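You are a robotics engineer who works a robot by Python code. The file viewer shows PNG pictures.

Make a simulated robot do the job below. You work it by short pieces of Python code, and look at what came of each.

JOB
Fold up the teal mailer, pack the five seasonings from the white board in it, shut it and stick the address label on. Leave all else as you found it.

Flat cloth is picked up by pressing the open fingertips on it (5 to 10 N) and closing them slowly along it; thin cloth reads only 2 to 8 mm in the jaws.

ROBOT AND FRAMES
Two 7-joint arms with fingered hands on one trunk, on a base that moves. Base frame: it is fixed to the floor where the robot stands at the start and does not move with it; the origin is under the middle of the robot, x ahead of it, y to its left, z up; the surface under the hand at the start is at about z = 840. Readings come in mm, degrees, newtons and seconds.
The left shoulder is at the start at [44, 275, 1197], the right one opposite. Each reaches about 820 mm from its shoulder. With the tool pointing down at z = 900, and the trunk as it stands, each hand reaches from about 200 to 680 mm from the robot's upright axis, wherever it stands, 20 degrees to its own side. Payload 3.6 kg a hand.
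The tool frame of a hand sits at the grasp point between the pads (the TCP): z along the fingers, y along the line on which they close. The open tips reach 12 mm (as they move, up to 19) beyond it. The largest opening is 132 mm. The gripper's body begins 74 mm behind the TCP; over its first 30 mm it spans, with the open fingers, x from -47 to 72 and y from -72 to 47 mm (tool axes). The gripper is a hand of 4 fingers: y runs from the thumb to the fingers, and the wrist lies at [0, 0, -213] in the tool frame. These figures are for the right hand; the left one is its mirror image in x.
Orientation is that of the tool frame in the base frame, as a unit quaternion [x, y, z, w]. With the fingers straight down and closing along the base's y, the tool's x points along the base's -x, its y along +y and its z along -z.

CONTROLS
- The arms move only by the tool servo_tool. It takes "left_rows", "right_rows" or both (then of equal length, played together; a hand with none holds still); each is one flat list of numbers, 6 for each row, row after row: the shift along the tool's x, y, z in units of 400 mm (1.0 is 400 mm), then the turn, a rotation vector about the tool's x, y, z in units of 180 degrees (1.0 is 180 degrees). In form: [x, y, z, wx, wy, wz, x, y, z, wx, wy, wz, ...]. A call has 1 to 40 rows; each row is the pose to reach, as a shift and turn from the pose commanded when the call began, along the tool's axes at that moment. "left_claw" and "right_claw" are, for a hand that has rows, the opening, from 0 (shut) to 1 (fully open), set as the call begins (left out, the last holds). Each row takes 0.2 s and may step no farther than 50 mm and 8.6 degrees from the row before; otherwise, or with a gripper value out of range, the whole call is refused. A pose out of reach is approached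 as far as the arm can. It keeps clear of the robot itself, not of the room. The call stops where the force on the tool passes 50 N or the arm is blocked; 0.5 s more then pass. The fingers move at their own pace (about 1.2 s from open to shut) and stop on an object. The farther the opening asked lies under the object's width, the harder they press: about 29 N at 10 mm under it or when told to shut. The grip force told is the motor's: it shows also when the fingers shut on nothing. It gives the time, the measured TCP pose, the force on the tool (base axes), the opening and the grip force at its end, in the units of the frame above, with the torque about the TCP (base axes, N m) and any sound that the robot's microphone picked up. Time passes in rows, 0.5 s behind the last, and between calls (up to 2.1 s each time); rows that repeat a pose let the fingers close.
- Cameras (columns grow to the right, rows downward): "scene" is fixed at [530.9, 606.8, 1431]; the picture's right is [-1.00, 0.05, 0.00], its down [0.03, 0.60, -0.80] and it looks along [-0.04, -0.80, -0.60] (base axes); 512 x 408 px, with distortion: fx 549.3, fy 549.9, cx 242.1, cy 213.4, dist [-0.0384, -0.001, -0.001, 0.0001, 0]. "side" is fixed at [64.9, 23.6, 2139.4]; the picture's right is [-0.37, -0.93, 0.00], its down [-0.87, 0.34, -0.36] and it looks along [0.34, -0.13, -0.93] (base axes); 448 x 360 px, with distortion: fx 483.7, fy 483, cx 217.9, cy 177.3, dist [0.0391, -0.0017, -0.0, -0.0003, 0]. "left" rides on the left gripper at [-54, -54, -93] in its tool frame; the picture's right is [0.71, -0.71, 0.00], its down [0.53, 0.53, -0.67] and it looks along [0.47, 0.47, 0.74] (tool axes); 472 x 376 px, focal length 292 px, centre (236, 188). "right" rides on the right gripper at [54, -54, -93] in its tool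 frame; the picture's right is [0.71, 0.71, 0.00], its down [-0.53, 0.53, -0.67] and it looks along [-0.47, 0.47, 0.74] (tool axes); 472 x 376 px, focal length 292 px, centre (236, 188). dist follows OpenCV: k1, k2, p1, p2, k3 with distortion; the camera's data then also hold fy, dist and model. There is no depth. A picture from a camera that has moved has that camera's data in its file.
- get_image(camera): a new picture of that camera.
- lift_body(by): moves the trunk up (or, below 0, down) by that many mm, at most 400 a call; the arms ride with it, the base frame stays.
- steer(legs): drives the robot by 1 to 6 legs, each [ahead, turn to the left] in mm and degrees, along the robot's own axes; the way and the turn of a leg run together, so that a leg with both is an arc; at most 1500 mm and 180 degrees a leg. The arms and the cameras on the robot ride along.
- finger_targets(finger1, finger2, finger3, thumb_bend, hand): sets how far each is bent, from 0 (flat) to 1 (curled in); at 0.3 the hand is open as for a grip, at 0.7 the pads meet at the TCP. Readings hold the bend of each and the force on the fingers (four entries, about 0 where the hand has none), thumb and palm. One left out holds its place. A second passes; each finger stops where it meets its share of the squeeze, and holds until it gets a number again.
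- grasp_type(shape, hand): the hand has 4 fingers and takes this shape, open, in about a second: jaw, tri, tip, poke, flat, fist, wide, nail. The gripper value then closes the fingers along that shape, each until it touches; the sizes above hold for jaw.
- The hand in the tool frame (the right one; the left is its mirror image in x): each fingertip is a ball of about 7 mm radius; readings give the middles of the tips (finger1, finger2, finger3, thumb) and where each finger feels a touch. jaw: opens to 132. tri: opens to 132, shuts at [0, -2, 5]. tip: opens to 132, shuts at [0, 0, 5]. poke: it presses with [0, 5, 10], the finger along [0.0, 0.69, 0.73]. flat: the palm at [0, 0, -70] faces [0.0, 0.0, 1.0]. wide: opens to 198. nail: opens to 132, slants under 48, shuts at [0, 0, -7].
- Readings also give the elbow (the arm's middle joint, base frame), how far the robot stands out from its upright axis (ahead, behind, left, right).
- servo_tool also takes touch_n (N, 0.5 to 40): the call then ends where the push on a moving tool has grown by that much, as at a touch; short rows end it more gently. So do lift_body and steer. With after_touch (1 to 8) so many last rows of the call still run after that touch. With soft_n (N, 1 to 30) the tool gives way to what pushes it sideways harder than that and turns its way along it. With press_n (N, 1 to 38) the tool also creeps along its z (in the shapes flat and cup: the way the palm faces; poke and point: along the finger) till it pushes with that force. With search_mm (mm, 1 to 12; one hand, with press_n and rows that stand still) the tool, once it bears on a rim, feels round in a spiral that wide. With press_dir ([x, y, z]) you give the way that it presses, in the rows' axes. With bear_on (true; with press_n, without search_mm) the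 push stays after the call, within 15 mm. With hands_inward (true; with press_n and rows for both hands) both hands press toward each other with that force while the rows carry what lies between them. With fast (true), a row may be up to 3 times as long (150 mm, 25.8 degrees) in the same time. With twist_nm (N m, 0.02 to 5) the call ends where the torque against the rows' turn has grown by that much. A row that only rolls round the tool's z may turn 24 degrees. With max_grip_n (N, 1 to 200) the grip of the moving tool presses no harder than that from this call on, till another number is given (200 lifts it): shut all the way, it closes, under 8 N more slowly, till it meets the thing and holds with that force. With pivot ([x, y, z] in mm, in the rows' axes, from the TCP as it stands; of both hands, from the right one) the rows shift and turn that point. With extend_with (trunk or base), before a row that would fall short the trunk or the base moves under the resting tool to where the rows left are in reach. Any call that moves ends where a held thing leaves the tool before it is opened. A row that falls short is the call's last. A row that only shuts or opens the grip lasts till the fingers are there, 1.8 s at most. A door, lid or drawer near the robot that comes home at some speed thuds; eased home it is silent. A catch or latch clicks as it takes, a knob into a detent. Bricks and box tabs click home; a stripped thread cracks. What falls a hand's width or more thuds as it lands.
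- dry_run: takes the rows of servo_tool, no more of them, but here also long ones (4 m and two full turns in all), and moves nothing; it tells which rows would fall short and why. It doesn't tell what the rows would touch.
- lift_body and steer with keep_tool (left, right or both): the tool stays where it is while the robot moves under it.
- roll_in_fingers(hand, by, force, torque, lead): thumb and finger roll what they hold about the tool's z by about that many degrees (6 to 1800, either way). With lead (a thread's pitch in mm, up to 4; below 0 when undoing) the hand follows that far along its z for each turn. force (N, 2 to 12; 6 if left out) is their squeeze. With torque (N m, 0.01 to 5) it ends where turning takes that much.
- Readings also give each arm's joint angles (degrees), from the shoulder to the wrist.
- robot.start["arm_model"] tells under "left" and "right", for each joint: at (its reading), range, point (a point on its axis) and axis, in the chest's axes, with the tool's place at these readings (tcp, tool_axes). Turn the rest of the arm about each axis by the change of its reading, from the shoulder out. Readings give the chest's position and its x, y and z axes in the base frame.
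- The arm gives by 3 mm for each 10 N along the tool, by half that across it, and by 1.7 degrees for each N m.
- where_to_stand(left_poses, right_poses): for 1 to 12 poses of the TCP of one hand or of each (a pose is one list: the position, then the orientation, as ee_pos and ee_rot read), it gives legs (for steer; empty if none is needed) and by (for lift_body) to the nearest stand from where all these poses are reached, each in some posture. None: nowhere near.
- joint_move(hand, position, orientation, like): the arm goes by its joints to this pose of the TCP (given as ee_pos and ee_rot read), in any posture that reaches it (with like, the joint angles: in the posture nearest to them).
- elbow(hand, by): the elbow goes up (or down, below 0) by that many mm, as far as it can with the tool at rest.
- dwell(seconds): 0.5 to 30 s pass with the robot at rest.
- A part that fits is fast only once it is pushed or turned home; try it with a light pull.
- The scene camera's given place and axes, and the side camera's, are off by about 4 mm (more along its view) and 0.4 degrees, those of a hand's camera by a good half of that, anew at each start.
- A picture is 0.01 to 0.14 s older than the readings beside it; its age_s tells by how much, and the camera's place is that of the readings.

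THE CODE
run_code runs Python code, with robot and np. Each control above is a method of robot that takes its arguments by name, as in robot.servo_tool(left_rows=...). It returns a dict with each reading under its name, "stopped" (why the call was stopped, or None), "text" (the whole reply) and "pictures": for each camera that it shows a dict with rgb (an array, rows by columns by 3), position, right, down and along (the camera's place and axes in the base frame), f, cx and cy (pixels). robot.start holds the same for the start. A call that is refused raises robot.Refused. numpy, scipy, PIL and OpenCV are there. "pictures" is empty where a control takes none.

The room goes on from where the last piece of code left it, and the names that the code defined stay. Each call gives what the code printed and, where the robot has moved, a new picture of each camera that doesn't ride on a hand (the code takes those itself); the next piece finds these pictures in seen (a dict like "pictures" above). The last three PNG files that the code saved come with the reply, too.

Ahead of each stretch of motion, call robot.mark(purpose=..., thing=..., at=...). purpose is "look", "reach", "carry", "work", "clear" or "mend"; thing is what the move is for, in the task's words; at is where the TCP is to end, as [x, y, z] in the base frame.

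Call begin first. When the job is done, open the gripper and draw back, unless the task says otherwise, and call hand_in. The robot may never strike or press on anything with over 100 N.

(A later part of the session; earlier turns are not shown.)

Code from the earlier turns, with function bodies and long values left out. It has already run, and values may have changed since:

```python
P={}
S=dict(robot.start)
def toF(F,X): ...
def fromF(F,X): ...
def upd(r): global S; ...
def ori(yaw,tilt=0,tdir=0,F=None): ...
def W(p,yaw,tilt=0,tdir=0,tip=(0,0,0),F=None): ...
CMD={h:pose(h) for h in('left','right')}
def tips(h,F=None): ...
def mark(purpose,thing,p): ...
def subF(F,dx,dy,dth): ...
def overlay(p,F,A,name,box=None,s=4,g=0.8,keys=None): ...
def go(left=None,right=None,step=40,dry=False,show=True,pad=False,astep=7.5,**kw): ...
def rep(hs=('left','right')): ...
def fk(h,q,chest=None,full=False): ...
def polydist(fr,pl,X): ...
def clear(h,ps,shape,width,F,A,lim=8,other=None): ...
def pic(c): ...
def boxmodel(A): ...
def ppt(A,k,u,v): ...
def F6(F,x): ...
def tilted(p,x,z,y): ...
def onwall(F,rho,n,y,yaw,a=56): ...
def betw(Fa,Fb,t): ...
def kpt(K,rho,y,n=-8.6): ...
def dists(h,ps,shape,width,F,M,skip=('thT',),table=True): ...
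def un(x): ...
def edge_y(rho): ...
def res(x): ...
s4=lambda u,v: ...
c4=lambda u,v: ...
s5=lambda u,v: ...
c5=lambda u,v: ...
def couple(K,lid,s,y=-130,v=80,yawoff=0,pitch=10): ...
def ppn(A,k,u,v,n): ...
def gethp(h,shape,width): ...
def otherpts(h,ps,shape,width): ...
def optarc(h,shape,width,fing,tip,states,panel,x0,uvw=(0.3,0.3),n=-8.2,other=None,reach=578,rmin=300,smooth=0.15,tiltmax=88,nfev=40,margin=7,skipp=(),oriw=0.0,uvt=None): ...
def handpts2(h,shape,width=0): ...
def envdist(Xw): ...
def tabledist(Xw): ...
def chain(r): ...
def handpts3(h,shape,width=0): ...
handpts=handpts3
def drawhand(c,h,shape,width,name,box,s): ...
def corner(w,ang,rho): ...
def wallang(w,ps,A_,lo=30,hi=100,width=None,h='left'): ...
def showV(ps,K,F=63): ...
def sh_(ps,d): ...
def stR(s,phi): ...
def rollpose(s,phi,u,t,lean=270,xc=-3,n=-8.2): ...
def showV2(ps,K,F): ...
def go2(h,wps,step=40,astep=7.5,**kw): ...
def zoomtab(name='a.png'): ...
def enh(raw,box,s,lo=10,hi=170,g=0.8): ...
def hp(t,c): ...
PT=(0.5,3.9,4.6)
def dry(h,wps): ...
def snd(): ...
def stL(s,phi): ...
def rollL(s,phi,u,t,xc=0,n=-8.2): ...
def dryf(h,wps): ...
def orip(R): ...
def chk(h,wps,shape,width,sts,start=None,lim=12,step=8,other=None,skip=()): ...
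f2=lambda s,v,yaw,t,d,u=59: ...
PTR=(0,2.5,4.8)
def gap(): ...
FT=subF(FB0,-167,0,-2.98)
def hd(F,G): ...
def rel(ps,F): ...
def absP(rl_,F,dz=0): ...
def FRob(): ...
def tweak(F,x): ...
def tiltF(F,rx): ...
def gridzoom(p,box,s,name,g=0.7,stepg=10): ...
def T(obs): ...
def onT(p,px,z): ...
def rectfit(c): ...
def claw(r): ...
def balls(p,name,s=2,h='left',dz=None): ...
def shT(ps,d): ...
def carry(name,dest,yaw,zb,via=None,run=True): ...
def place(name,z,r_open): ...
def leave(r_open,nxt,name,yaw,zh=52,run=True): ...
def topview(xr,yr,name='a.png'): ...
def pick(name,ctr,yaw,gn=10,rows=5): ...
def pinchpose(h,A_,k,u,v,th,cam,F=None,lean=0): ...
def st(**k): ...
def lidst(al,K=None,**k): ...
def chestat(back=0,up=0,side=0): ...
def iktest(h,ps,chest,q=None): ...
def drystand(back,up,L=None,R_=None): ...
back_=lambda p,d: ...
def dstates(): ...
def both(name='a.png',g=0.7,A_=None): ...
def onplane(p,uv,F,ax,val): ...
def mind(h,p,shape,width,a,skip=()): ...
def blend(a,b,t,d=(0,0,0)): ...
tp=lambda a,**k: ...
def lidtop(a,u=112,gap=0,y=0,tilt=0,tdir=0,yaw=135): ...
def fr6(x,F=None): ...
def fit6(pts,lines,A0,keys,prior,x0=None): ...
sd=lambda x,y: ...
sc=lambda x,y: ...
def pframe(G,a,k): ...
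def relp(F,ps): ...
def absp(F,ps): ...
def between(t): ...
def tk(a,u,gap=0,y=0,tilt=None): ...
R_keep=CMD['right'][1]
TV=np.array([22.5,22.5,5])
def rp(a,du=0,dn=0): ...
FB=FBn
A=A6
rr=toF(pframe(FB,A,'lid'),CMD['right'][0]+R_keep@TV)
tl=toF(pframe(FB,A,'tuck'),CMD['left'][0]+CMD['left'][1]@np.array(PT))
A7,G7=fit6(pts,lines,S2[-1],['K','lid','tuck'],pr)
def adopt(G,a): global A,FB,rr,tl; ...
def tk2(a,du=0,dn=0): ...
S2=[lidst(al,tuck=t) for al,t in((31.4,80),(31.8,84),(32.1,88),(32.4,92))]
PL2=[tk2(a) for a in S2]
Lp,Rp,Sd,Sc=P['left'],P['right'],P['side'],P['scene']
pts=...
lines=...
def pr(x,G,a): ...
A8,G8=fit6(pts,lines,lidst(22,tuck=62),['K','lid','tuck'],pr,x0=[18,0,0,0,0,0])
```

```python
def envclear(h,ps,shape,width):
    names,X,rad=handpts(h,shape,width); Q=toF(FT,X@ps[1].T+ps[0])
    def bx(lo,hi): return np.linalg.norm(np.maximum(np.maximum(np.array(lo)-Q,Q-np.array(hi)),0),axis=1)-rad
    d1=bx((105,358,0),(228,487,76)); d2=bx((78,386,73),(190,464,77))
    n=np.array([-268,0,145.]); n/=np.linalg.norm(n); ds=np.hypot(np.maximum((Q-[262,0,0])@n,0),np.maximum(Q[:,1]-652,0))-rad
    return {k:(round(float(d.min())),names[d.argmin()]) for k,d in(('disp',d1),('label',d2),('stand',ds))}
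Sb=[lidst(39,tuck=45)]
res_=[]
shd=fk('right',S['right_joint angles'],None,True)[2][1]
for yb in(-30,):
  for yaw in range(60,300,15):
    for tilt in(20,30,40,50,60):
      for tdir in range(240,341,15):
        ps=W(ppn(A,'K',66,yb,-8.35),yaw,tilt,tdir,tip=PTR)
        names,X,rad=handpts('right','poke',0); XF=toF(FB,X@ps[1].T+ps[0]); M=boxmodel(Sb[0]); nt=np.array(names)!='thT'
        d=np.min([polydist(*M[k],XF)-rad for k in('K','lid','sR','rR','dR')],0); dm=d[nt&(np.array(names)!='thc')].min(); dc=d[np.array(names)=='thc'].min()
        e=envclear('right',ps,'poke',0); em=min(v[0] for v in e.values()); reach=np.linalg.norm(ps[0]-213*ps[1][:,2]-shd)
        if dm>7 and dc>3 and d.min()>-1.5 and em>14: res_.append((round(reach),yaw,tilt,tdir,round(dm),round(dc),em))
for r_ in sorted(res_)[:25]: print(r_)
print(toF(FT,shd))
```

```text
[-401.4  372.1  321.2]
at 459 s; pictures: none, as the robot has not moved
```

```python
def search(shape,width,tipv,fing,al,yb,uK=68,yaws=range(0,360,15),tilts=(0,10,20,30,40,50,60,70),tdirs=range(180,361,15)):
    out=[]; M=boxmodel(lidst(al,tuck=45)); names,X,rad=handpts('right',shape,width); names=np.array(names); isT=np.array([n==fing+'T' for n in names]) if isinstance(fing,str) else np.array([n in[f+'T' for f in fing] for n in names]); isc=np.array([n[-1]=='c' and n[:2] in fing for n in names])
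    for yaw in yaws:
      for tilt in tilts:
        for tdir in (tdirs if tilt else [0]):
          ps=W(ppn(A,'K',uK,yb,-8.35),yaw,tilt,tdir,tip=tipv); XF=toF(FB,X@ps[1].T+ps[0])
          d=np.min([polydist(*M[k],XF)-rad for k in('K','lid','sR','rR','dR')],0); dm=d[~isT&~isc].min()
          if dm<2 or d.min()<-2: continue
          em=min(v[0] for v in envclear('right',ps,shape,width).values()); out.append((round(np.linalg.norm(ps[0]-213*ps[1][:,2]-shd)),yaw,tilt,tdir,round(dm),round(d[isc].min()),em))
    return sorted(o for o in out if o[-1]>8)
for r_ in search('poke',0,PTR,'th',38,-40)[:25]: print(r_)
```

```text
(709, 150, 20, 330, 3, 8, 40)
(709, 165, 20, 330, 3, 8, 27)
(712, 270, 30, 315, 3, 3, 13)
(717, 75, 20, 345, 2, 0, 17)
(719, 120, 20, 345, 2, 5, 22)
(719, 270, 20, 345, 2, 2, 15)
(720, 135, 20, 345, 4, 7, 31)
(720, 150, 20, 345, 6, 8, 37)
(721, 165, 20, 345, 4, 9, 26)
(721, 180, 20, 345, 3, 9, 9)
(725, 75, 20, 360, 3, 1, 17)
(726, 90, 20, 360, 3, 2, 14)
(726, 105, 20, 360, 3, 4, 16)
(727, 120, 20, 360, 4, 6, 21)
(727, 270, 20, 360, 3, 2, 12)
(727, 285, 20, 360, 3, 1, 17)
(728, 135, 20, 360, 6, 7, 29)
(728, 150, 20, 360, 5, 8, 36)
(729, 165, 20, 360, 4, 9, 27)
(729, 180, 20, 360, 3, 9, 10)
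(732, 75, 30, 330, 3, 1, 10)
(732, 285, 40, 315, 2, 2, 10)
(732, 300, 30, 330, 3, 0, 19)
(732, 315, 30, 330, 2, -1, 24)
(733, 105, 30, 330, 4, 4, 11)
at 459 s; pictures: none, as the robot has not moved
```

```python
def hingepose(a,u=4,n=-13.5,tilt=8,y=-3.8):
    R=ori(135,tilt,180); return (fromF(pframe(FB,a,'lid'),[u,y,n])-R@TV,R)
def tk3(a,u,n=-4.5,yaw=120,tilt=56,tdir=160,y=0):
    R=ori(yaw,tilt,tdir); return (fromF(pframe(FB,a,'tuck'),[u,y,n])-R@np.array(PT),R)
a35=lidst(35,tuck=41); hp_=hingepose(a35); print(toF(FT,hp_[0]).round(),clear('right',hp_,'jaw',76,FB,lidst(39),14),envclear('right',hp_,'jaw',76))
SS=[lidst(34,tuck=41),lidst(33,tuck=70),lidst(32,tuck=101),lidst(20,tuck=101)]
for fw in(70,85,100):
    print(fw,drystand(-fw,0,R_=[sh_(CMD['right'],[0,0,25]),sh_(hp_,[0,0,20]),hp_]),'|',drystand(-fw,0,L=[sh_(CMD['left'],[-25,0,40])]+[tk3(a,u,tilt=t) for a,u,t in zip(SS,(62,62,58,48),(48,54,58,60))]))
chk('left',[tk3(a,u,tilt=t) for a,u,t in zip(SS,(62,62,58,48),(48,54,58,60))],'poke',0,[SS[0]]+SS,lim=12,start=tk3(SS[0],62,-25,tilt=48),skip=('tuck/thT','tuck/thc'))
```

```text
[246. 618. 101.] lid/f1T:5 lid/f2T:5 K/f1T:6 K/f2T:6 lid/f1c:10 lid/f2c:10 K/f1c:13 {'disp': (94, 'f1T'), 'label': (118, 'f1b'), 'stand': (27, 'f3T')}
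70 every row is in reach | every row is in reach
85 every row is in reach | every row is in reach
100 every row is in reach | every row is in reach
0 [-107.   -2.  165.] tuck/f2b:10 tuck/f2c:11
1 [-99.  -1. 132.] tuck/f2b:9 tuck/f2c:11
2 [-73.  -1. 111.] tuck/f1b:8 tuck/f1c:11
3 [-74.  -1.  88.] tuck/f1b:2 F/thT:5 tuck/f1c:6 F/f2b:6 lid/f1b:6 F/f2c:9 tuck/thb:11
at 459 s; pictures: scene, side
```

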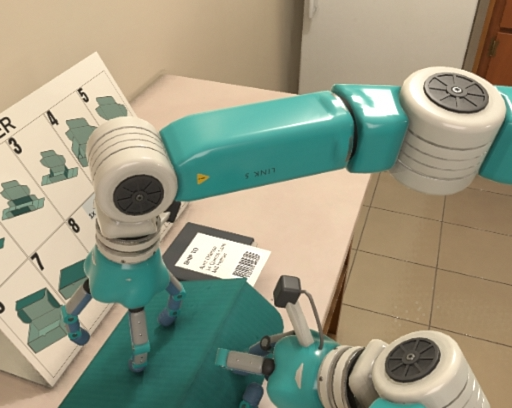

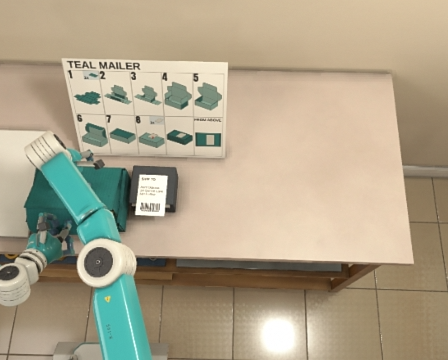

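```python
Rl0=CMD['left'][1]
LR=[];RR_=[]
for t in(0.25,0.5,0.75,1.0):
    a=lidst(23.5+t*(35-23.5),tuck=61-t*20); q=tk3(a,38+24*t,n=-4.5-10*t*t,tilt=48,y=2); LR.append((q[0],blend((q[0],Rl0),q,t)[1]))
    RR_.append(rp(lidst(23.5+t*15),-12*t,-2*t))
chk('left',LR,'poke',0,[A]+[lidst(23.5+t*11.5,tuck=61-t*20) for t in(0.25,0.5,0.75,1)],lim=10,skip=('tuck/thT','tuck/thc'))
r=go(left=LR,right=RR_,dry=True)
if 'short' not in r['text']:
    mark('mend','tuck flap of the mailer',LR[-1][0]); go(left=LR,right=RR_,step=12)
    a=lidst(33,tuck=41); pic('side');pic('scene'); both(A_=a,g=0.6)
    overlay(P['side'],FB,a,'c.png',(0,150,160,260),8); overlay(P['scene'],FB,a,'b.png',(30,200,330,408),4)
```

```text
0 [-95.   0. 133.] tuck/f2b:7
1 [-100.    0.  145.] tuck/f2b:7
2 [-104.    0.  160.] tuck/f2b:8
3 [-106.    0.  178.] 
4 rows right hand would fall short: row 2, 3, 4 (row 2: the arm is stretched; short by 4.0 mm and 0.0 degrees; no clear posture reaches the last pose from here; it does with the base 100.0 mm ahead and 0.0 to the left; it does with the tool turned by [10.0, -28.0, 4.0] degrees about the base axes; with extend_with the robot looks for a place from which the rows are in reach) []
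at 459 s; pictures: scene, side
```

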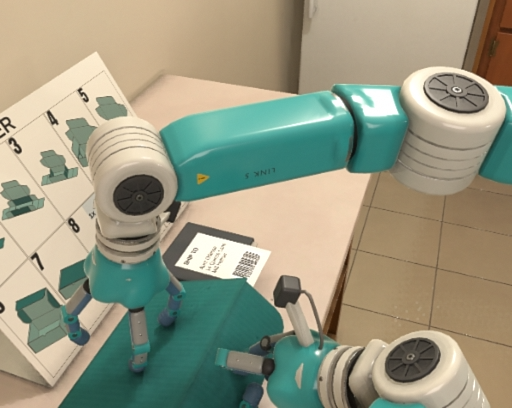

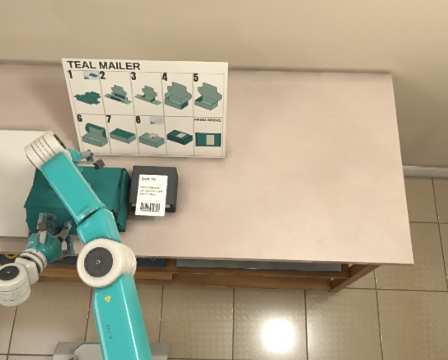

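```python
mark('mend','lid of the mailer',hp_[0])
r=upd(robot.steer(legs=[[85,0]],keep_tool='both')); print(r['stopped'],toF(FT,FRob()[0])); rep()
RR_=[rp(lidst(23.5+t*15),du,dn) for t,du,dn in((0.25,-3,-1),(0.5,-12,-3),(0.75,-34,-5),(1,-62,-6))]
r=go(left=LR,right=RR_,dry=True)
if 'short' not in r['text']:
    go(left=LR,right=RR_,step=18)
    a=lidst(33,tuck=41); pic('side');pic('scene'); both(A_=a,g=0.6)
    overlay(P['side'],FB,a,'c.png',(0,150,160,260),8); overlay(P['scene'],FB,a,'b.png',(30,200,330,408),4)
```

```text
None [-367.1  649.4    0. ]
t 461.4 stopped None
left tcpB [-93.9   1.8 124.2] F_B [-1.4  0.6  1.9] w 0.0 ff [0.0, 0.0, 0.0, 0.1, 2.6, 0.0] err [-2.4  1.2  0.6] roterr [0.  0.1 0.4]
   tips [[-104.2, 17.9, 151.9], [-116.9, 24.8, 129.7], [-127.2, 0.2, 126.6], [-90.1, 1.3, 121.2]] q [71.8, 20.5, -74.6, 126.7, -164.2, 101.0, 36.9]
right tcpB [ 47.4  -2.9 129.8] F_B [-0.1 -0.3 -0.1] w 75.9 ff [0.1, 0.0, 0.0, 0.0, 0.0, 0.1] err [-1.8  1.2 -1.6] roterr [0.1 0.3 0. ]
   tips [[16.4, -34.3, 118.8], [17.3, 28.9, 119.2], [79.1, 28.6, 130.4], [78.2, -34.9, 130.6]] q [98.9, 26.7, -84.1, 72.3, -87.0, 79.4, 112.6]
  >> left_touch: [-, -, -, [4.3, 1.1, 12.9]]
4 rows every row is in reach []
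t 463.2 stopped None
left tcpB [-108.4    1.6  179.1] F_B [-1.  -0.2 -0.1] w 0.0 ff [0.0, 0.1, 0.0, 0.0, 0.0, 0.1] err [-2.2  1.2  1.1] roterr [0.3 0.5 0.4]
   tips [[-114.7, 19.5, 206.9], [-132.0, 23.1, 187.3], [-140.2, -2.4, 188.2], [-105.5, 0.3, 175.5]] q [82.5, 22.1, -66.0, 127.3, -140.8, 103.0, 49.2]
right tcpB [112.5  -4.5 109.4] F_B [ 0.2 -0.6  0.3] w 75.9 ff [0.0, 0.1, 0.0, 0.0, 0.0, 0.0] err [-2.  -0.3 -2.8] roterr [ 0.1  0.4 -0.1]
   tips [[81.4, -35.8, 98.5], [82.5, 27.4, 98.9], [144.3, 27.0, 110.0], [143.3, -36.5, 110.1]] q [96.9, 16.0, -84.1, 44.8, -86.2, 78.7, 95.2]
at 463 s; pictures: scene, side, a.png, c.png, b.png
```

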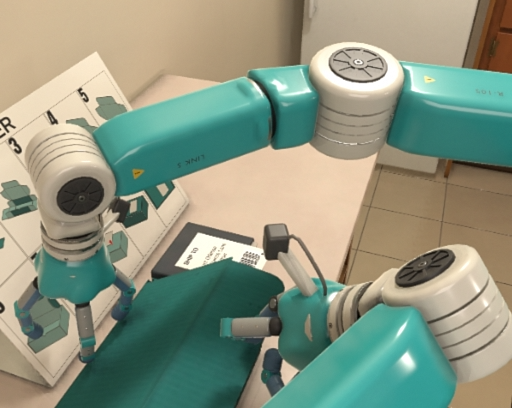

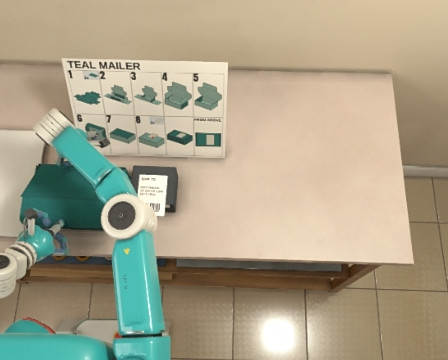

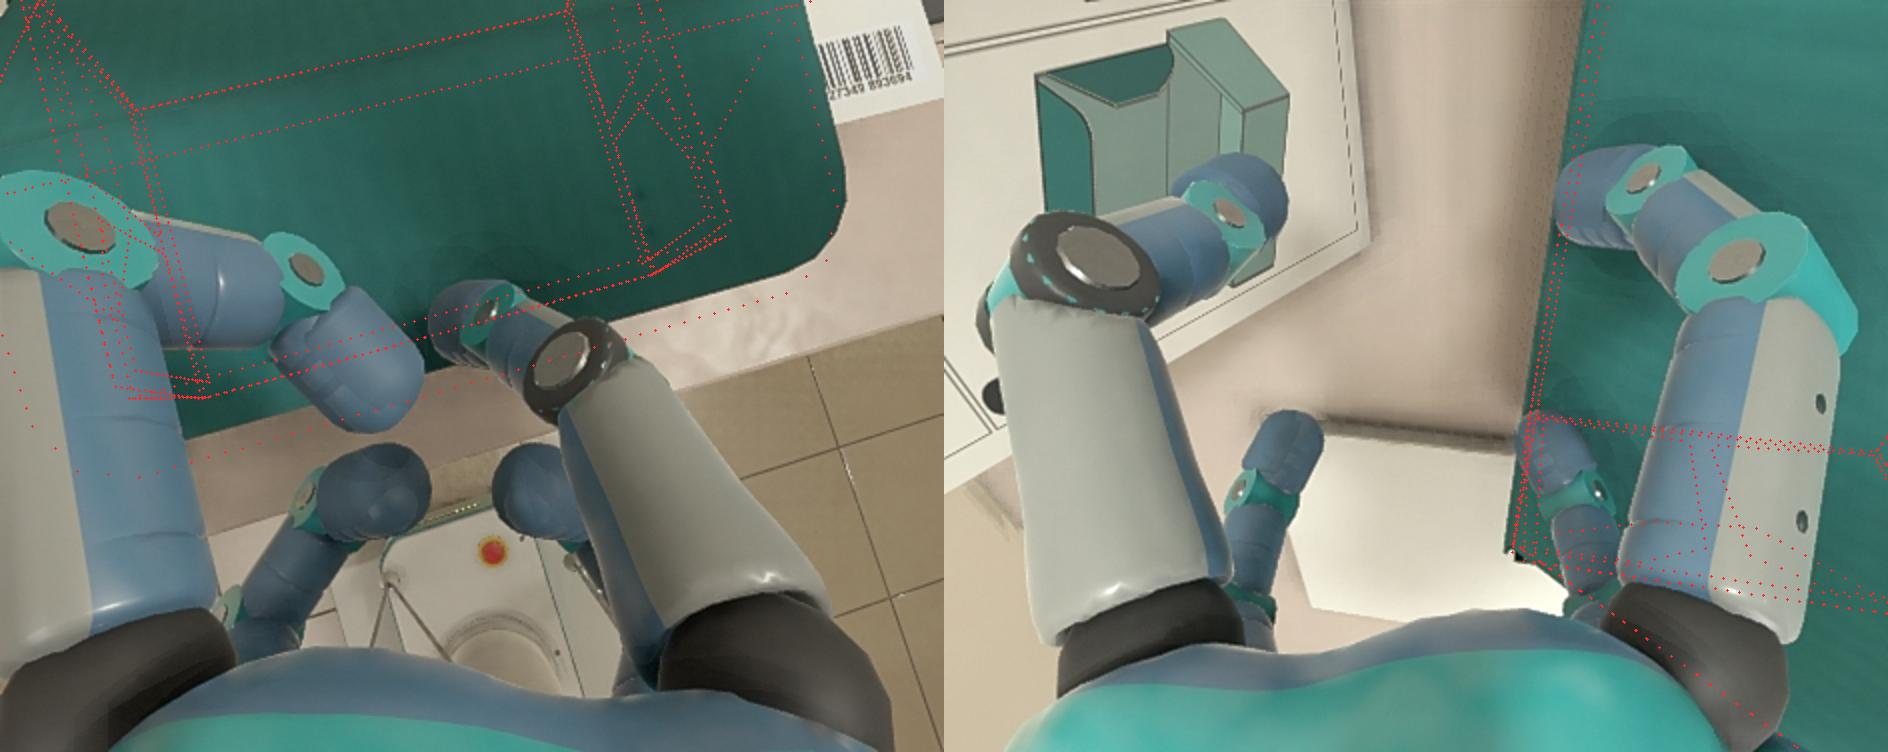

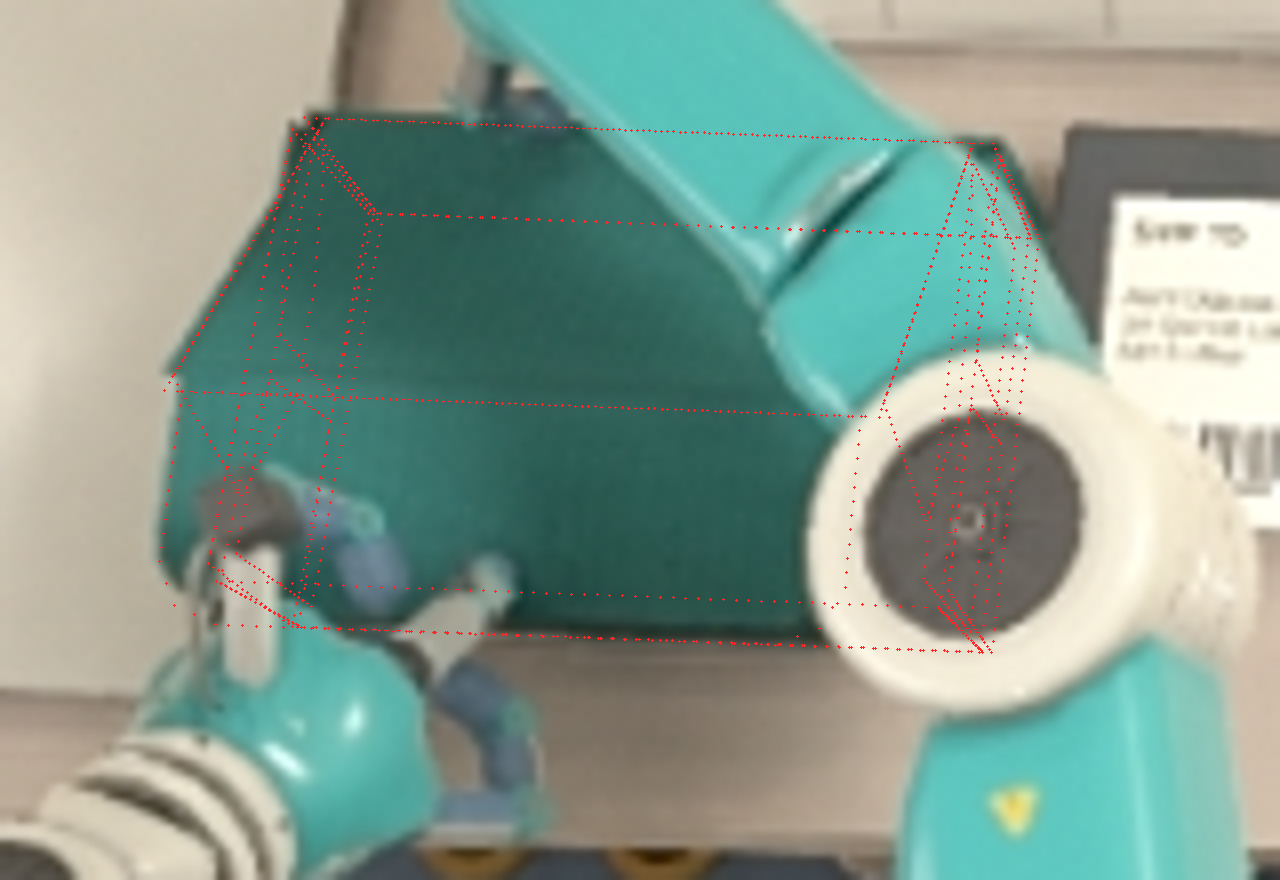

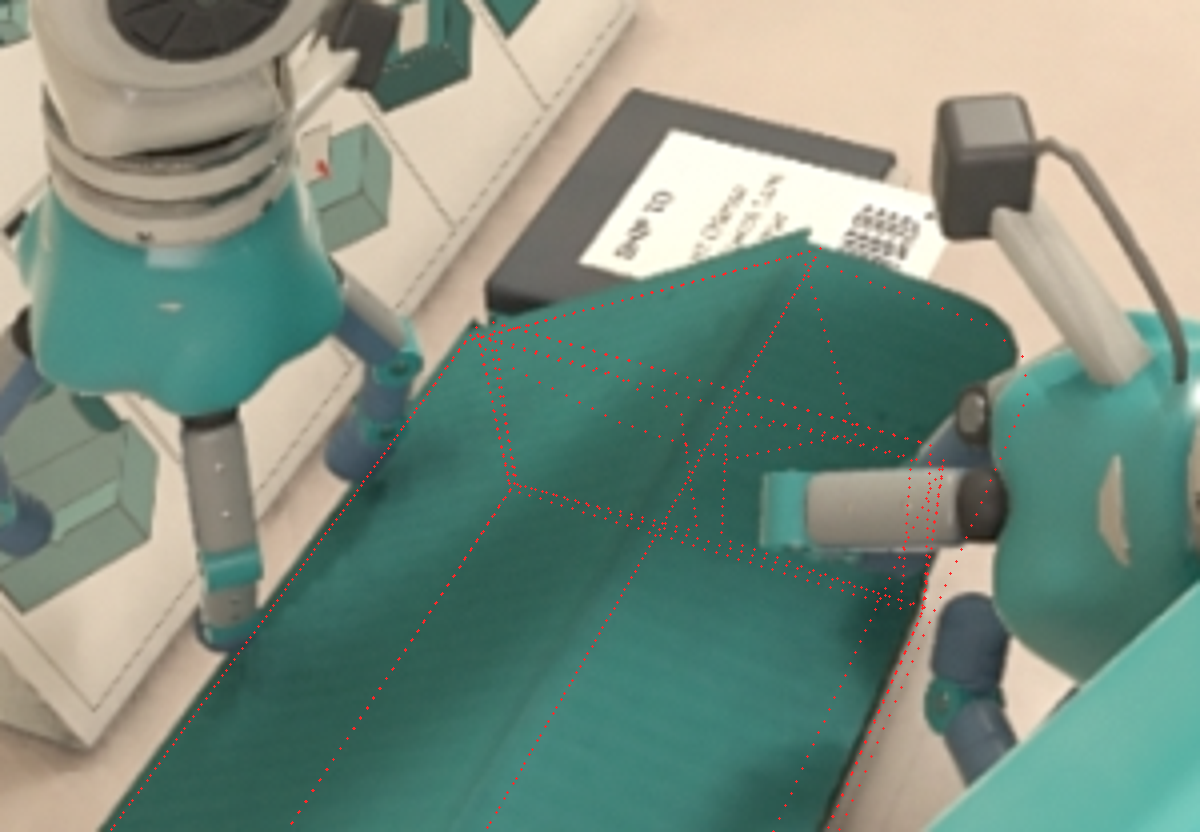

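```python
Lp,Rp,Sd,Sc=P['left'],P['right'],P['side'],P['scene']
sd=lambda x,y:np.array([x/8,150+y/8]); sc=lambda x,y:np.array([30+x/4,200+y/4])
pts=[(Sd,'K',77.5,117,sd(308,110)),(Sd,'K',77.5,-117,sd(997,140)),(Sd,'tuck',0,110,sd(165,373)),(Sc,'tuck',0,-110,sc(810,232)),(Rp,'K',77.5,117,np.array([280.5,276]))]
lines=[(Sc,'lid',(0,-100),(0,60),sc(100,832)),(Sc,'lid',(0,-100),(0,60),sc(440,365)),(Sc,'tuck',(71.5,-80),(71.5,60),sc(825,820)),(Sc,'tuck',(71.5,-80),(71.5,60),sc(920,585)),(Rp,'lid',(0,-20),(0,100),np.array([320,0])),(Rp,'lid',(0,-20),(0,100),np.array([290,190])),
(Sd,'F',(0,-80),(0,60),sd(700,640)),
(Lp,'tuck',(71.5,-80),(71.5,60),np.array([95,219])),(Lp,'tuck',(71.5,-80),(71.5,60),np.array([380,140])),(Lp,'tuck',(0,-104.5),(53,-104.5),np.array([412,45])),(Lp,'tuck',(0,-50),(0,50),np.array([80,53]))]
def pr(x,G,a): return [x[2]*2,x[3]*5,x[4]*3,(a['K']-86.4)/1.0]
A9,G9=fit6(pts,lines,lidst(35,tuck=44),['K','lid','tuck'],pr); print('alpha',180-A9['K']-A9['lid'])
print('tips right lid frame',toF(pframe(G9,A9,'lid'),fromF(FB,tips('right'))).round(1)[:2],'left tip tuck frame',toF(pframe(G9,A9,'tuck'),fromF(FB,tips('left'))).round(1)[3]); adopt(G9,A9)
```

```text
[ 3.6 -1.   0.5  0.3 -0.3 -0.1] {'K': np.float64(86.1), 'lid': np.float64(58.9), 'tuck': np.float64(44.0)} [ 0.2 -0.5  0.2 -0.7  0.3 -0.9 -1.8 -0.6 -1.5  0.1  1.8  0.8  3.7  1.2 -2.3 -2.5  1.   2.5  2.7 -0.1 -5.4  0.9  1.3 -0.8 -0.3]
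alpha 35.04745463854397
tips right lid frame [[ 13.9 -34.2 -13.6]
 [ 13.1  29.  -14.3]] left tip tuck frame [ 65.2   1.9 -21.4]
FB [132.7 621.3   0. ] tl [ 65.3   2.8 -18.3] rr [ 14.4  -2.6 -18.1]
at 463 s; pictures: none, as the robot has not moved
```

```python
q=rp(A,-7,4); q2=rp(A,-7,10)
mark('reach','back edge of the mailer',rp(A,-7,6)[0]); go(right=[q+(10,),q2+(2,)],touch_n=4.5)
pic('right'); overlay(P['right'],FB,A,'a.png',(0,0,472,376),2,g=0.6)
def arc(al0,al1,ph0,ph1,u0,u1,n0,n1,t0,t1,N): 
    out=[];ss=[]
    for t in np.linspace(0,1,N+1)[1:]:
        a=lidst(al0+(al1-al0)*t,tuck=ph0+(ph1-ph0)*t); ss.append(a); out.append(tk3(a,u0+(u1-u0)*t,n0+(n1-n0)*t,tilt=t0+(t1-t0)*t))
    return out,ss
P1,S1=arc(35,35,44,84,62,61,-5,-3,48,55,6); P2,S2=arc(35,34,84,103,61,60,-3,-3,55,58,4)
chk('left',P1+P2,'poke',0,[A]+S1+S2,lim=8,skip=('tuck/thT','tuck/thc')); print(dryf('left',P1+P2))
```

```text
t 464.8 stopped stopped in row 4 (right hand): the force on the tool changed by as much as was asked; the commanded pose now lies on the row's line, as far along as the tool got
right tcpB [113.2  -1.9 101.8] F_B [1.2 0.4 2.6] w 75.3 ff [2.3, 0.9, 0.0, 0.0, 0.1, 0.0] err [0.1 0.1 0.7] roterr [0. 0. 0.]
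   tips [[82.7, -33.0, 91.6], [83.1, 29.9, 91.2], [145.0, 29.6, 102.4], [144.0, -33.9, 102.6]] q [96.2, 15.0, -84.4, 43.2, -86.4, 78.2, 94.4]
  >> right_touch: [[45.5, 4.0, 12.2], [4.3, 45.7, 12.6], -, -]
0 [-103.   -2.  158.] 
1 [-101.   -2.  151.] 
2 [-99.  -1. 144.] 
3 [-95.  -1. 137.] 
4 [-90.  -1. 131.] 
5 [-85.  -1. 126.] 
6 [-82.  -1. 122.] 
7 [-78.  -1. 118.] 
8 [-74.  -1. 115.] 
9 [-69.  -1. 113.] tuck/f1b:7
every row is in reach
at 465 s; pictures: scene, side, a.png
```

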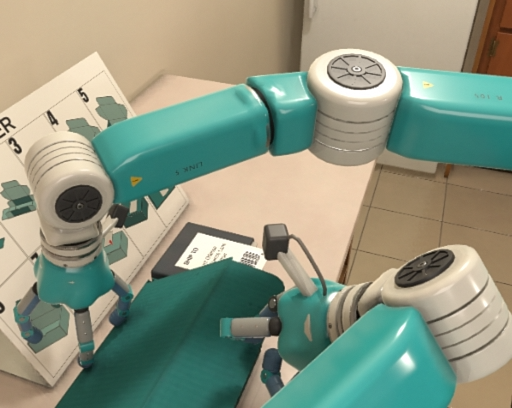

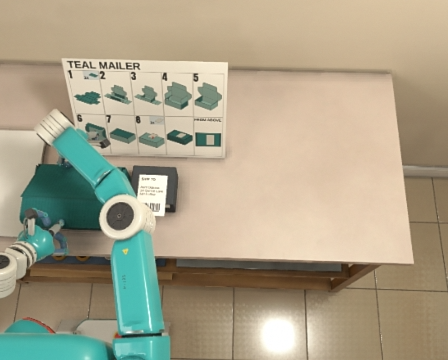

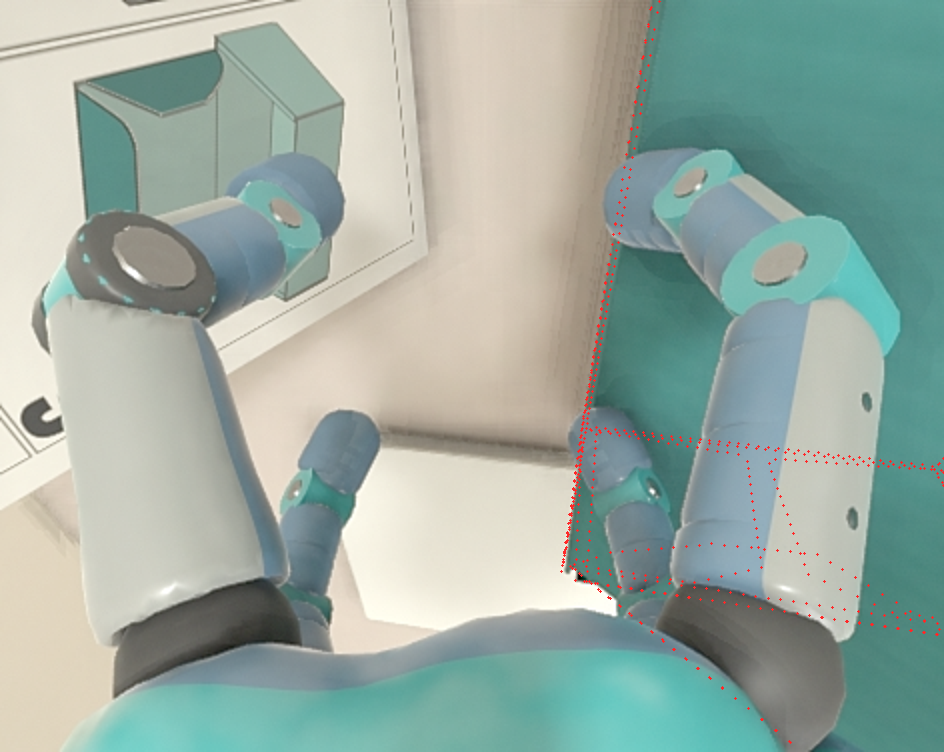

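```python
hold=sh_(CMD['right'],[0,0,-1.5])
mark('work','tuck flap of the mailer',P1[-1][0]); go(left=[blend(CMD['left'],P1[0],0.5)]+P1,right=[hold]*7)
a=S1[-1]; pic('side');pic('scene'); both(A_=a,g=0.6)
overlay(P['side'],FB,a,'c.png',(0,150,160,260),8); overlay(P['scene'],FB,a,'b.png',(30,200,330,408),4)
```

```text
t 466.6 stopped None
left tcpB [-89.7   0.5 126.6] F_B [-3.8 -0.7  1.3] w 0.0 ff [0.0, 0.0, 0.1, 0.0, 3.8, 0.1] err [-4.3  1.8  0.9] roterr [0.3 0.5 0.2]
   tips [[-99.1, 19.5, 152.8], [-114.0, 22.3, 131.1], [-122.4, -3.1, 132.1], [-87.3, -0.1, 123.5]] q [83.0, 24.1, -81.6, 125.3, -154.9, 92.9, 57.2]
right tcpB [113.4  -1.6 101.4] F_B [ 2.6 -0.3  3.8] w 75.4 ff [3.5, 0.7, 0.1, 0.0, 0.1, 0.0] err [0.3 0.4 1.8] roterr [-0.2  0.   0.1]
   tips [[83.0, -32.5, 91.6], [83.8, 29.6, 91.4], [145.1, 29.9, 101.8], [144.3, -33.6, 102.2]] q [96.0, 14.5, -84.4, 42.4, -86.5, 78.0, 93.9]
  >> left_touch: [-, -, -, [-3.4, 0.9, 12.4]]
  >> right_touch: [[44.9, 4.3, 12.9], [3.5, 45.6, 12.5], -, -]
at 467 s; pictures: scene, side, a.png, c.png, b.png
```

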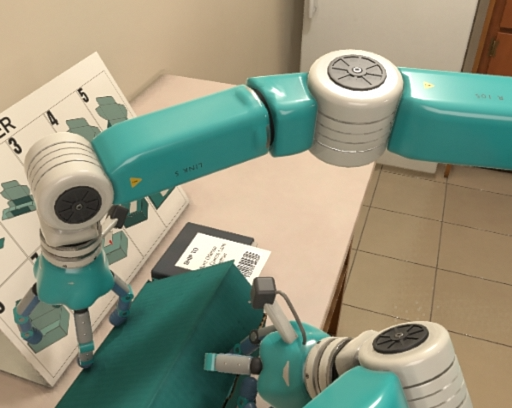

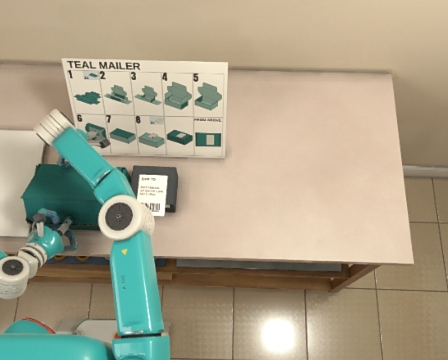

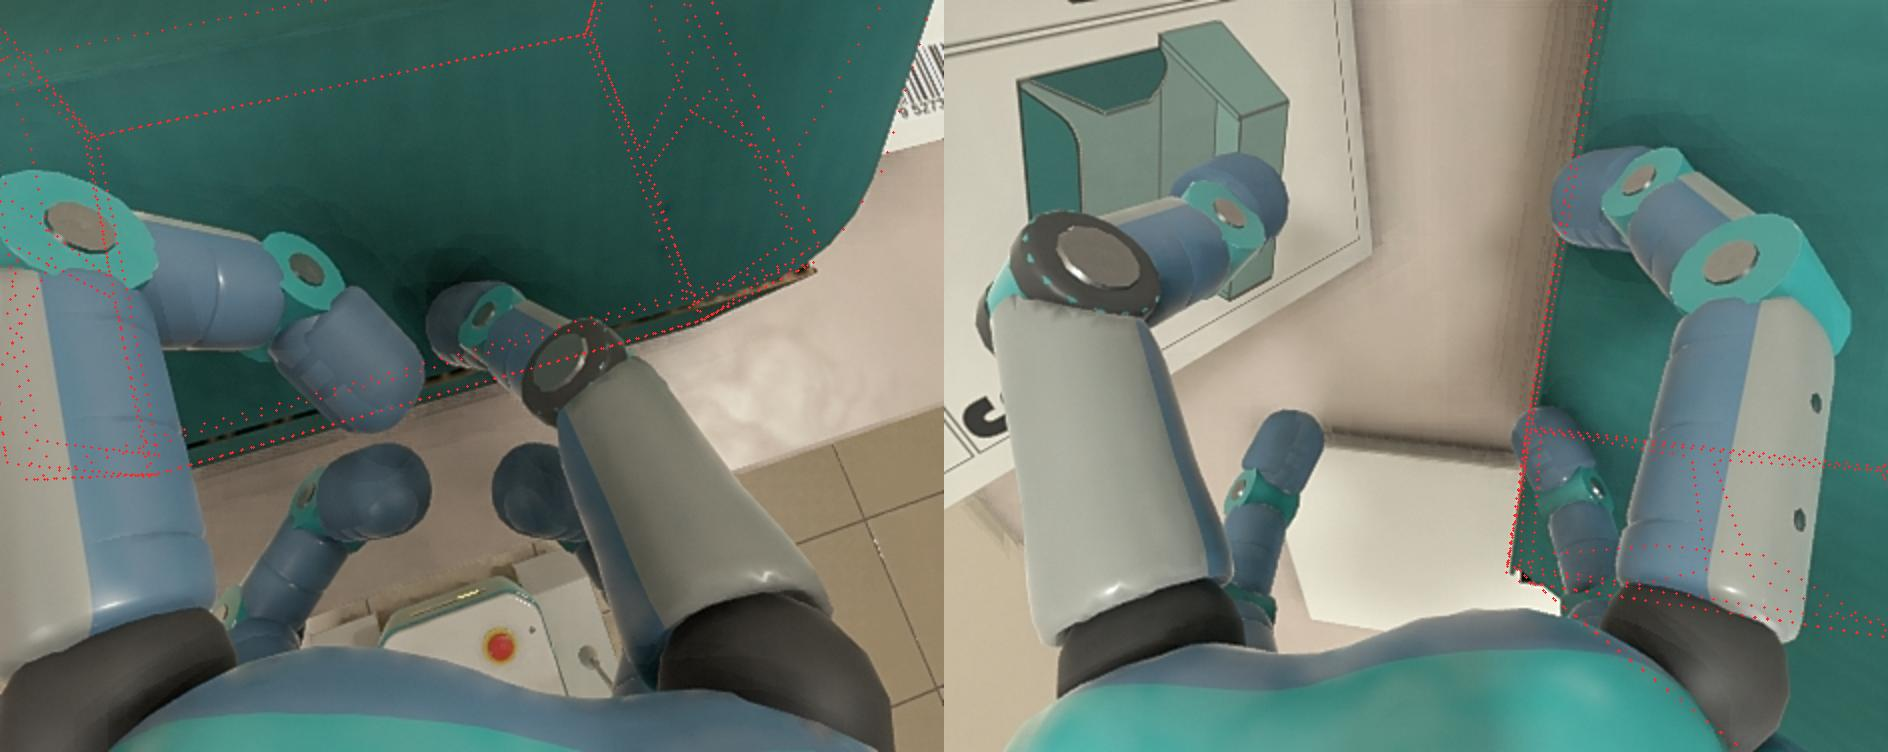

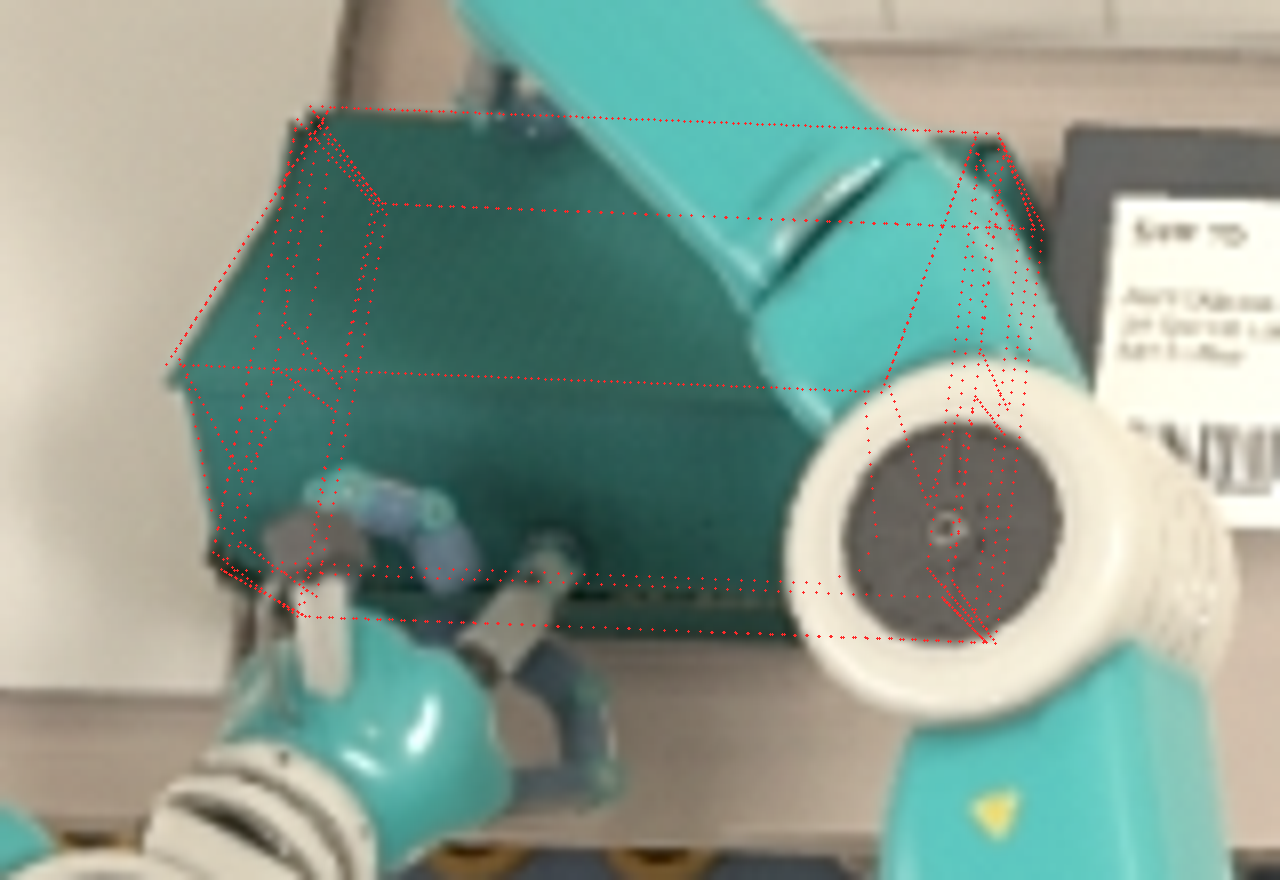

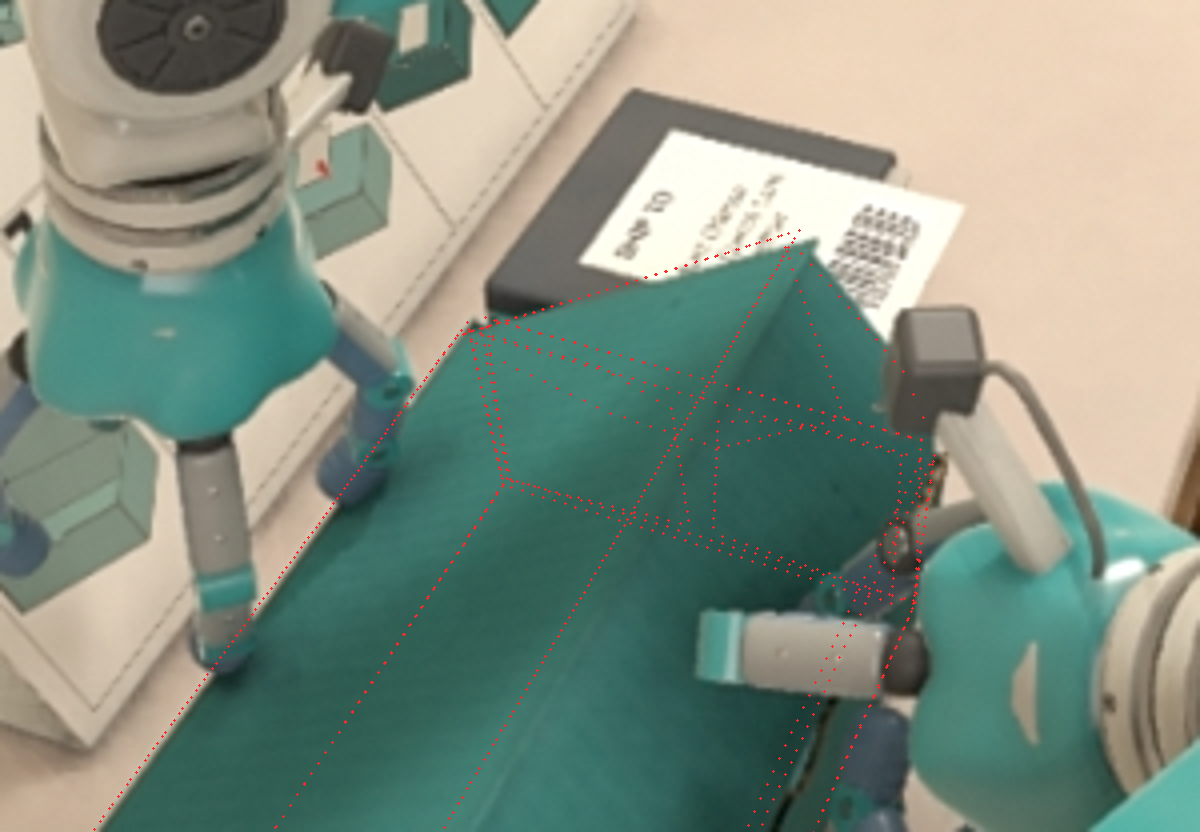

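```python
Lp,Rp,Sd,Sc=P['left'],P['right'],P['side'],P['scene']
pts=[(Sd,'K',77.5,117,sd(308,112)),(Sd,'K',77.5,-117,sd(998,140)),(Sd,'tuck',0,110,sd(168,381)),(Sc,'tuck',0,-110,sc(816,242)),(Lp,'F',77,-117,np.array([408,135])),(Sc,'F',77,-117,sc(942,455))]
lines=[(Sc,'lid',(0,-100),(0,60),sc(100,832)),(Sc,'lid',(0,-100),(0,60),sc(440,365)),(Sc,'F',(77,-80),(77,60),sc(778,825)),(Sc,'F',(77,-80),(77,60),sc(830,705)),(Rp,'lid',(0,-20),(0,100),np.array([330,0])),(Rp,'lid',(0,-20),(0,100),np.array([297,190])),
(Sd,'F',(0,-80),(0,60),sd(700,640)),(Sd,'F',(77,-80),(77,60),sd(700,599)),
(Lp,'F',(77,-80),(77,60),np.array([95,224])),(Lp,'tuck',(71.5,-80),(71.5,60),np.array([95,221])),(Lp,'tuck',(71.5,-80),(71.5,60),np.array([380,138])),(Lp,'tuck',(0,-104.5),(53,-104.5),np.array([464,10])),(Sd,'tuck',(0,104.5),(53,104.5),sd(212,540))]
def pr(x,G,a): return [x[2]*3,x[3]*5,x[4]*5,(a['K']-86.4)/1.0,(a['F']-85.5)/1.5]
A9,G9=fit6(pts,lines,S1[-1],['K','lid','tuck','F'],pr); print('alpha',180-A9['K']-A9['lid']); adopt(G9,A9)
print('tuck edge',ppt(A,'tuck',71.5,0).round(1),'wall top',ppt(A,'F',77,0).round(1))
al=180-A['K']-A['lid']; P2,S2=arc(al,al-0.5,A['tuck'],101,tl[0],tl[0]-1,tl[2],tl[2],55,57,4); P2=[sh_(p,[0,tl[1],0]) for p in P2]
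print(toF(FB,P2[0][0])-toF(FB,CMD['left'][0]),toF(FB,P2[-1][0])-toF(FB,CMD['left'][0]),ppt(S2[-1],'tuck',71.5,0).round(1),dryf('left',P2))
```

```text
[-0.6 -0.6 -0.1  0.1 -0.1  0.3] {'K': np.float64(85.7), 'lid': np.float64(60.8), 'tuck': np.float64(83.9), 'F': np.float64(84.3)} [ 0.3 -0.4  0.1 -0.9  0.6 -0.3 -2.  -0.6  1.3 -0.3  0.1  0.3  0.9  1.   0.7  0.1 -0.6 -1.7  0.8  0.3 -0.1  0.7 -1.6  1.3 -1.3 -0.4  0.5 -0.5 -0.7 -0.8]
alpha 33.415595407735836
FB [132.1 620.7   0. ] tl [56.6  1.1 -4.8] rr [ 5.  -1.5 -9.2]
tuck edge [-88.    0.  105.9] wall top [-84.1   0.   78. ]
[ 3.2  0.  -3. ] [ 13.6   0.  -10.4] [-69.9   0.   93.6] every row is in reach
at 467 s; pictures: scene, side
```

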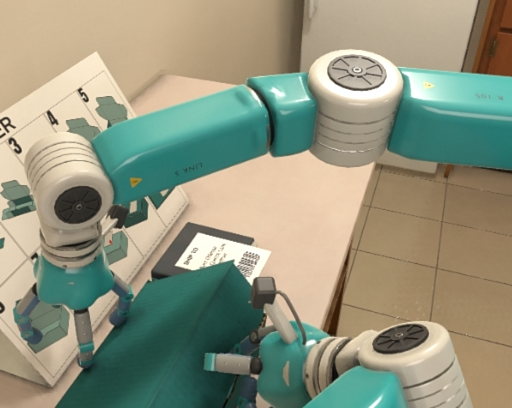

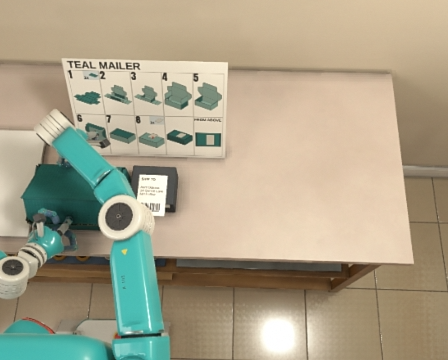

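```python
Pa,Sa=arc(al,32.5,A['tuck'],98,tl[0],tl[0]-1,tl[2],tl[2],55,57,4); Pb,Sb=arc(32.5,27.5,98,98.5,tl[0]-1,tl[0]-1,tl[2],tl[2],57,58,2)
PP=[sh_(p,[0,tl[1],0]) for p in Pa+Pb]; chk('left',PP[3:],'poke',0,(Sa+Sb)[2:],lim=10,start=PP[2],skip=('tuck/thT','tuck/thc')); d=dryf('left',PP); print(d)
if 'every' in d:
    mark('work','tuck flap of the mailer',PP[-1][0]); go(left=PP); rep(['right'])
    a=Sb[-1]; pic('side');pic('scene'); pic('right'); pic('left'); enh(P['left'],(0,0,472,376),2,0,200,0.6).save('a.png')
    overlay(P['side'],FB,a,'c.png',(0,150,160,260),8); overlay(P['scene'],FB,a,'b.png',(30,200,330,408),4)
```

```text
0 [-74.  -0. 116.] 
1 [-75.  -0. 109.] tuck/f1b:9
2 [-76.  -0. 102.] tuck/f1b:8
every row is in reach
t 468.4 stopped None
left tcpB [-78.8   2.5 102.8] F_B [-2.5  0.7  2.5] w 0.0 ff [0.1, 0.1, 0.0, 0.0, 3.0, 0.0] err [-3.   2.7  0.9] roterr [0.  0.2 0.4]
   tips [[-89.6, 22.0, 128.0], [-103.3, 24.3, 105.5], [-111.7, -1.1, 106.7], [-73.2, 1.2, 100.3]] q [80.2, 23.6, -86.0, 123.4, -163.0, 91.1, 58.9]
  >> left_touch: [-, -, -, [-3.6, -1.1, 12.8]]
t 468.4 stopped None
right tcpB [112.8  -2.1 100.5] F_B [ 1.9 -0.4  4.3] w 76.2 ff [4.4, 0.4, 0.0, 0.1, 0.0, 0.0] err [-0.8 -0.   0.9] roterr [-0.2  0.   0.1]
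   tips [[81.5, -34.2, 90.0], [83.5, 29.2, 89.7], [144.8, 29.3, 100.9], [143.5, -34.2, 101.3]] q [96.1, 14.5, -84.4, 42.4, -86.5, 78.0, 94.0]
  >> right_touch: [[45.8, 4.3, 13.6], [4.1, 45.7, 13.2], -, -]
at 468 s; pictures: scene, side, a.png, c.png, b.png
```

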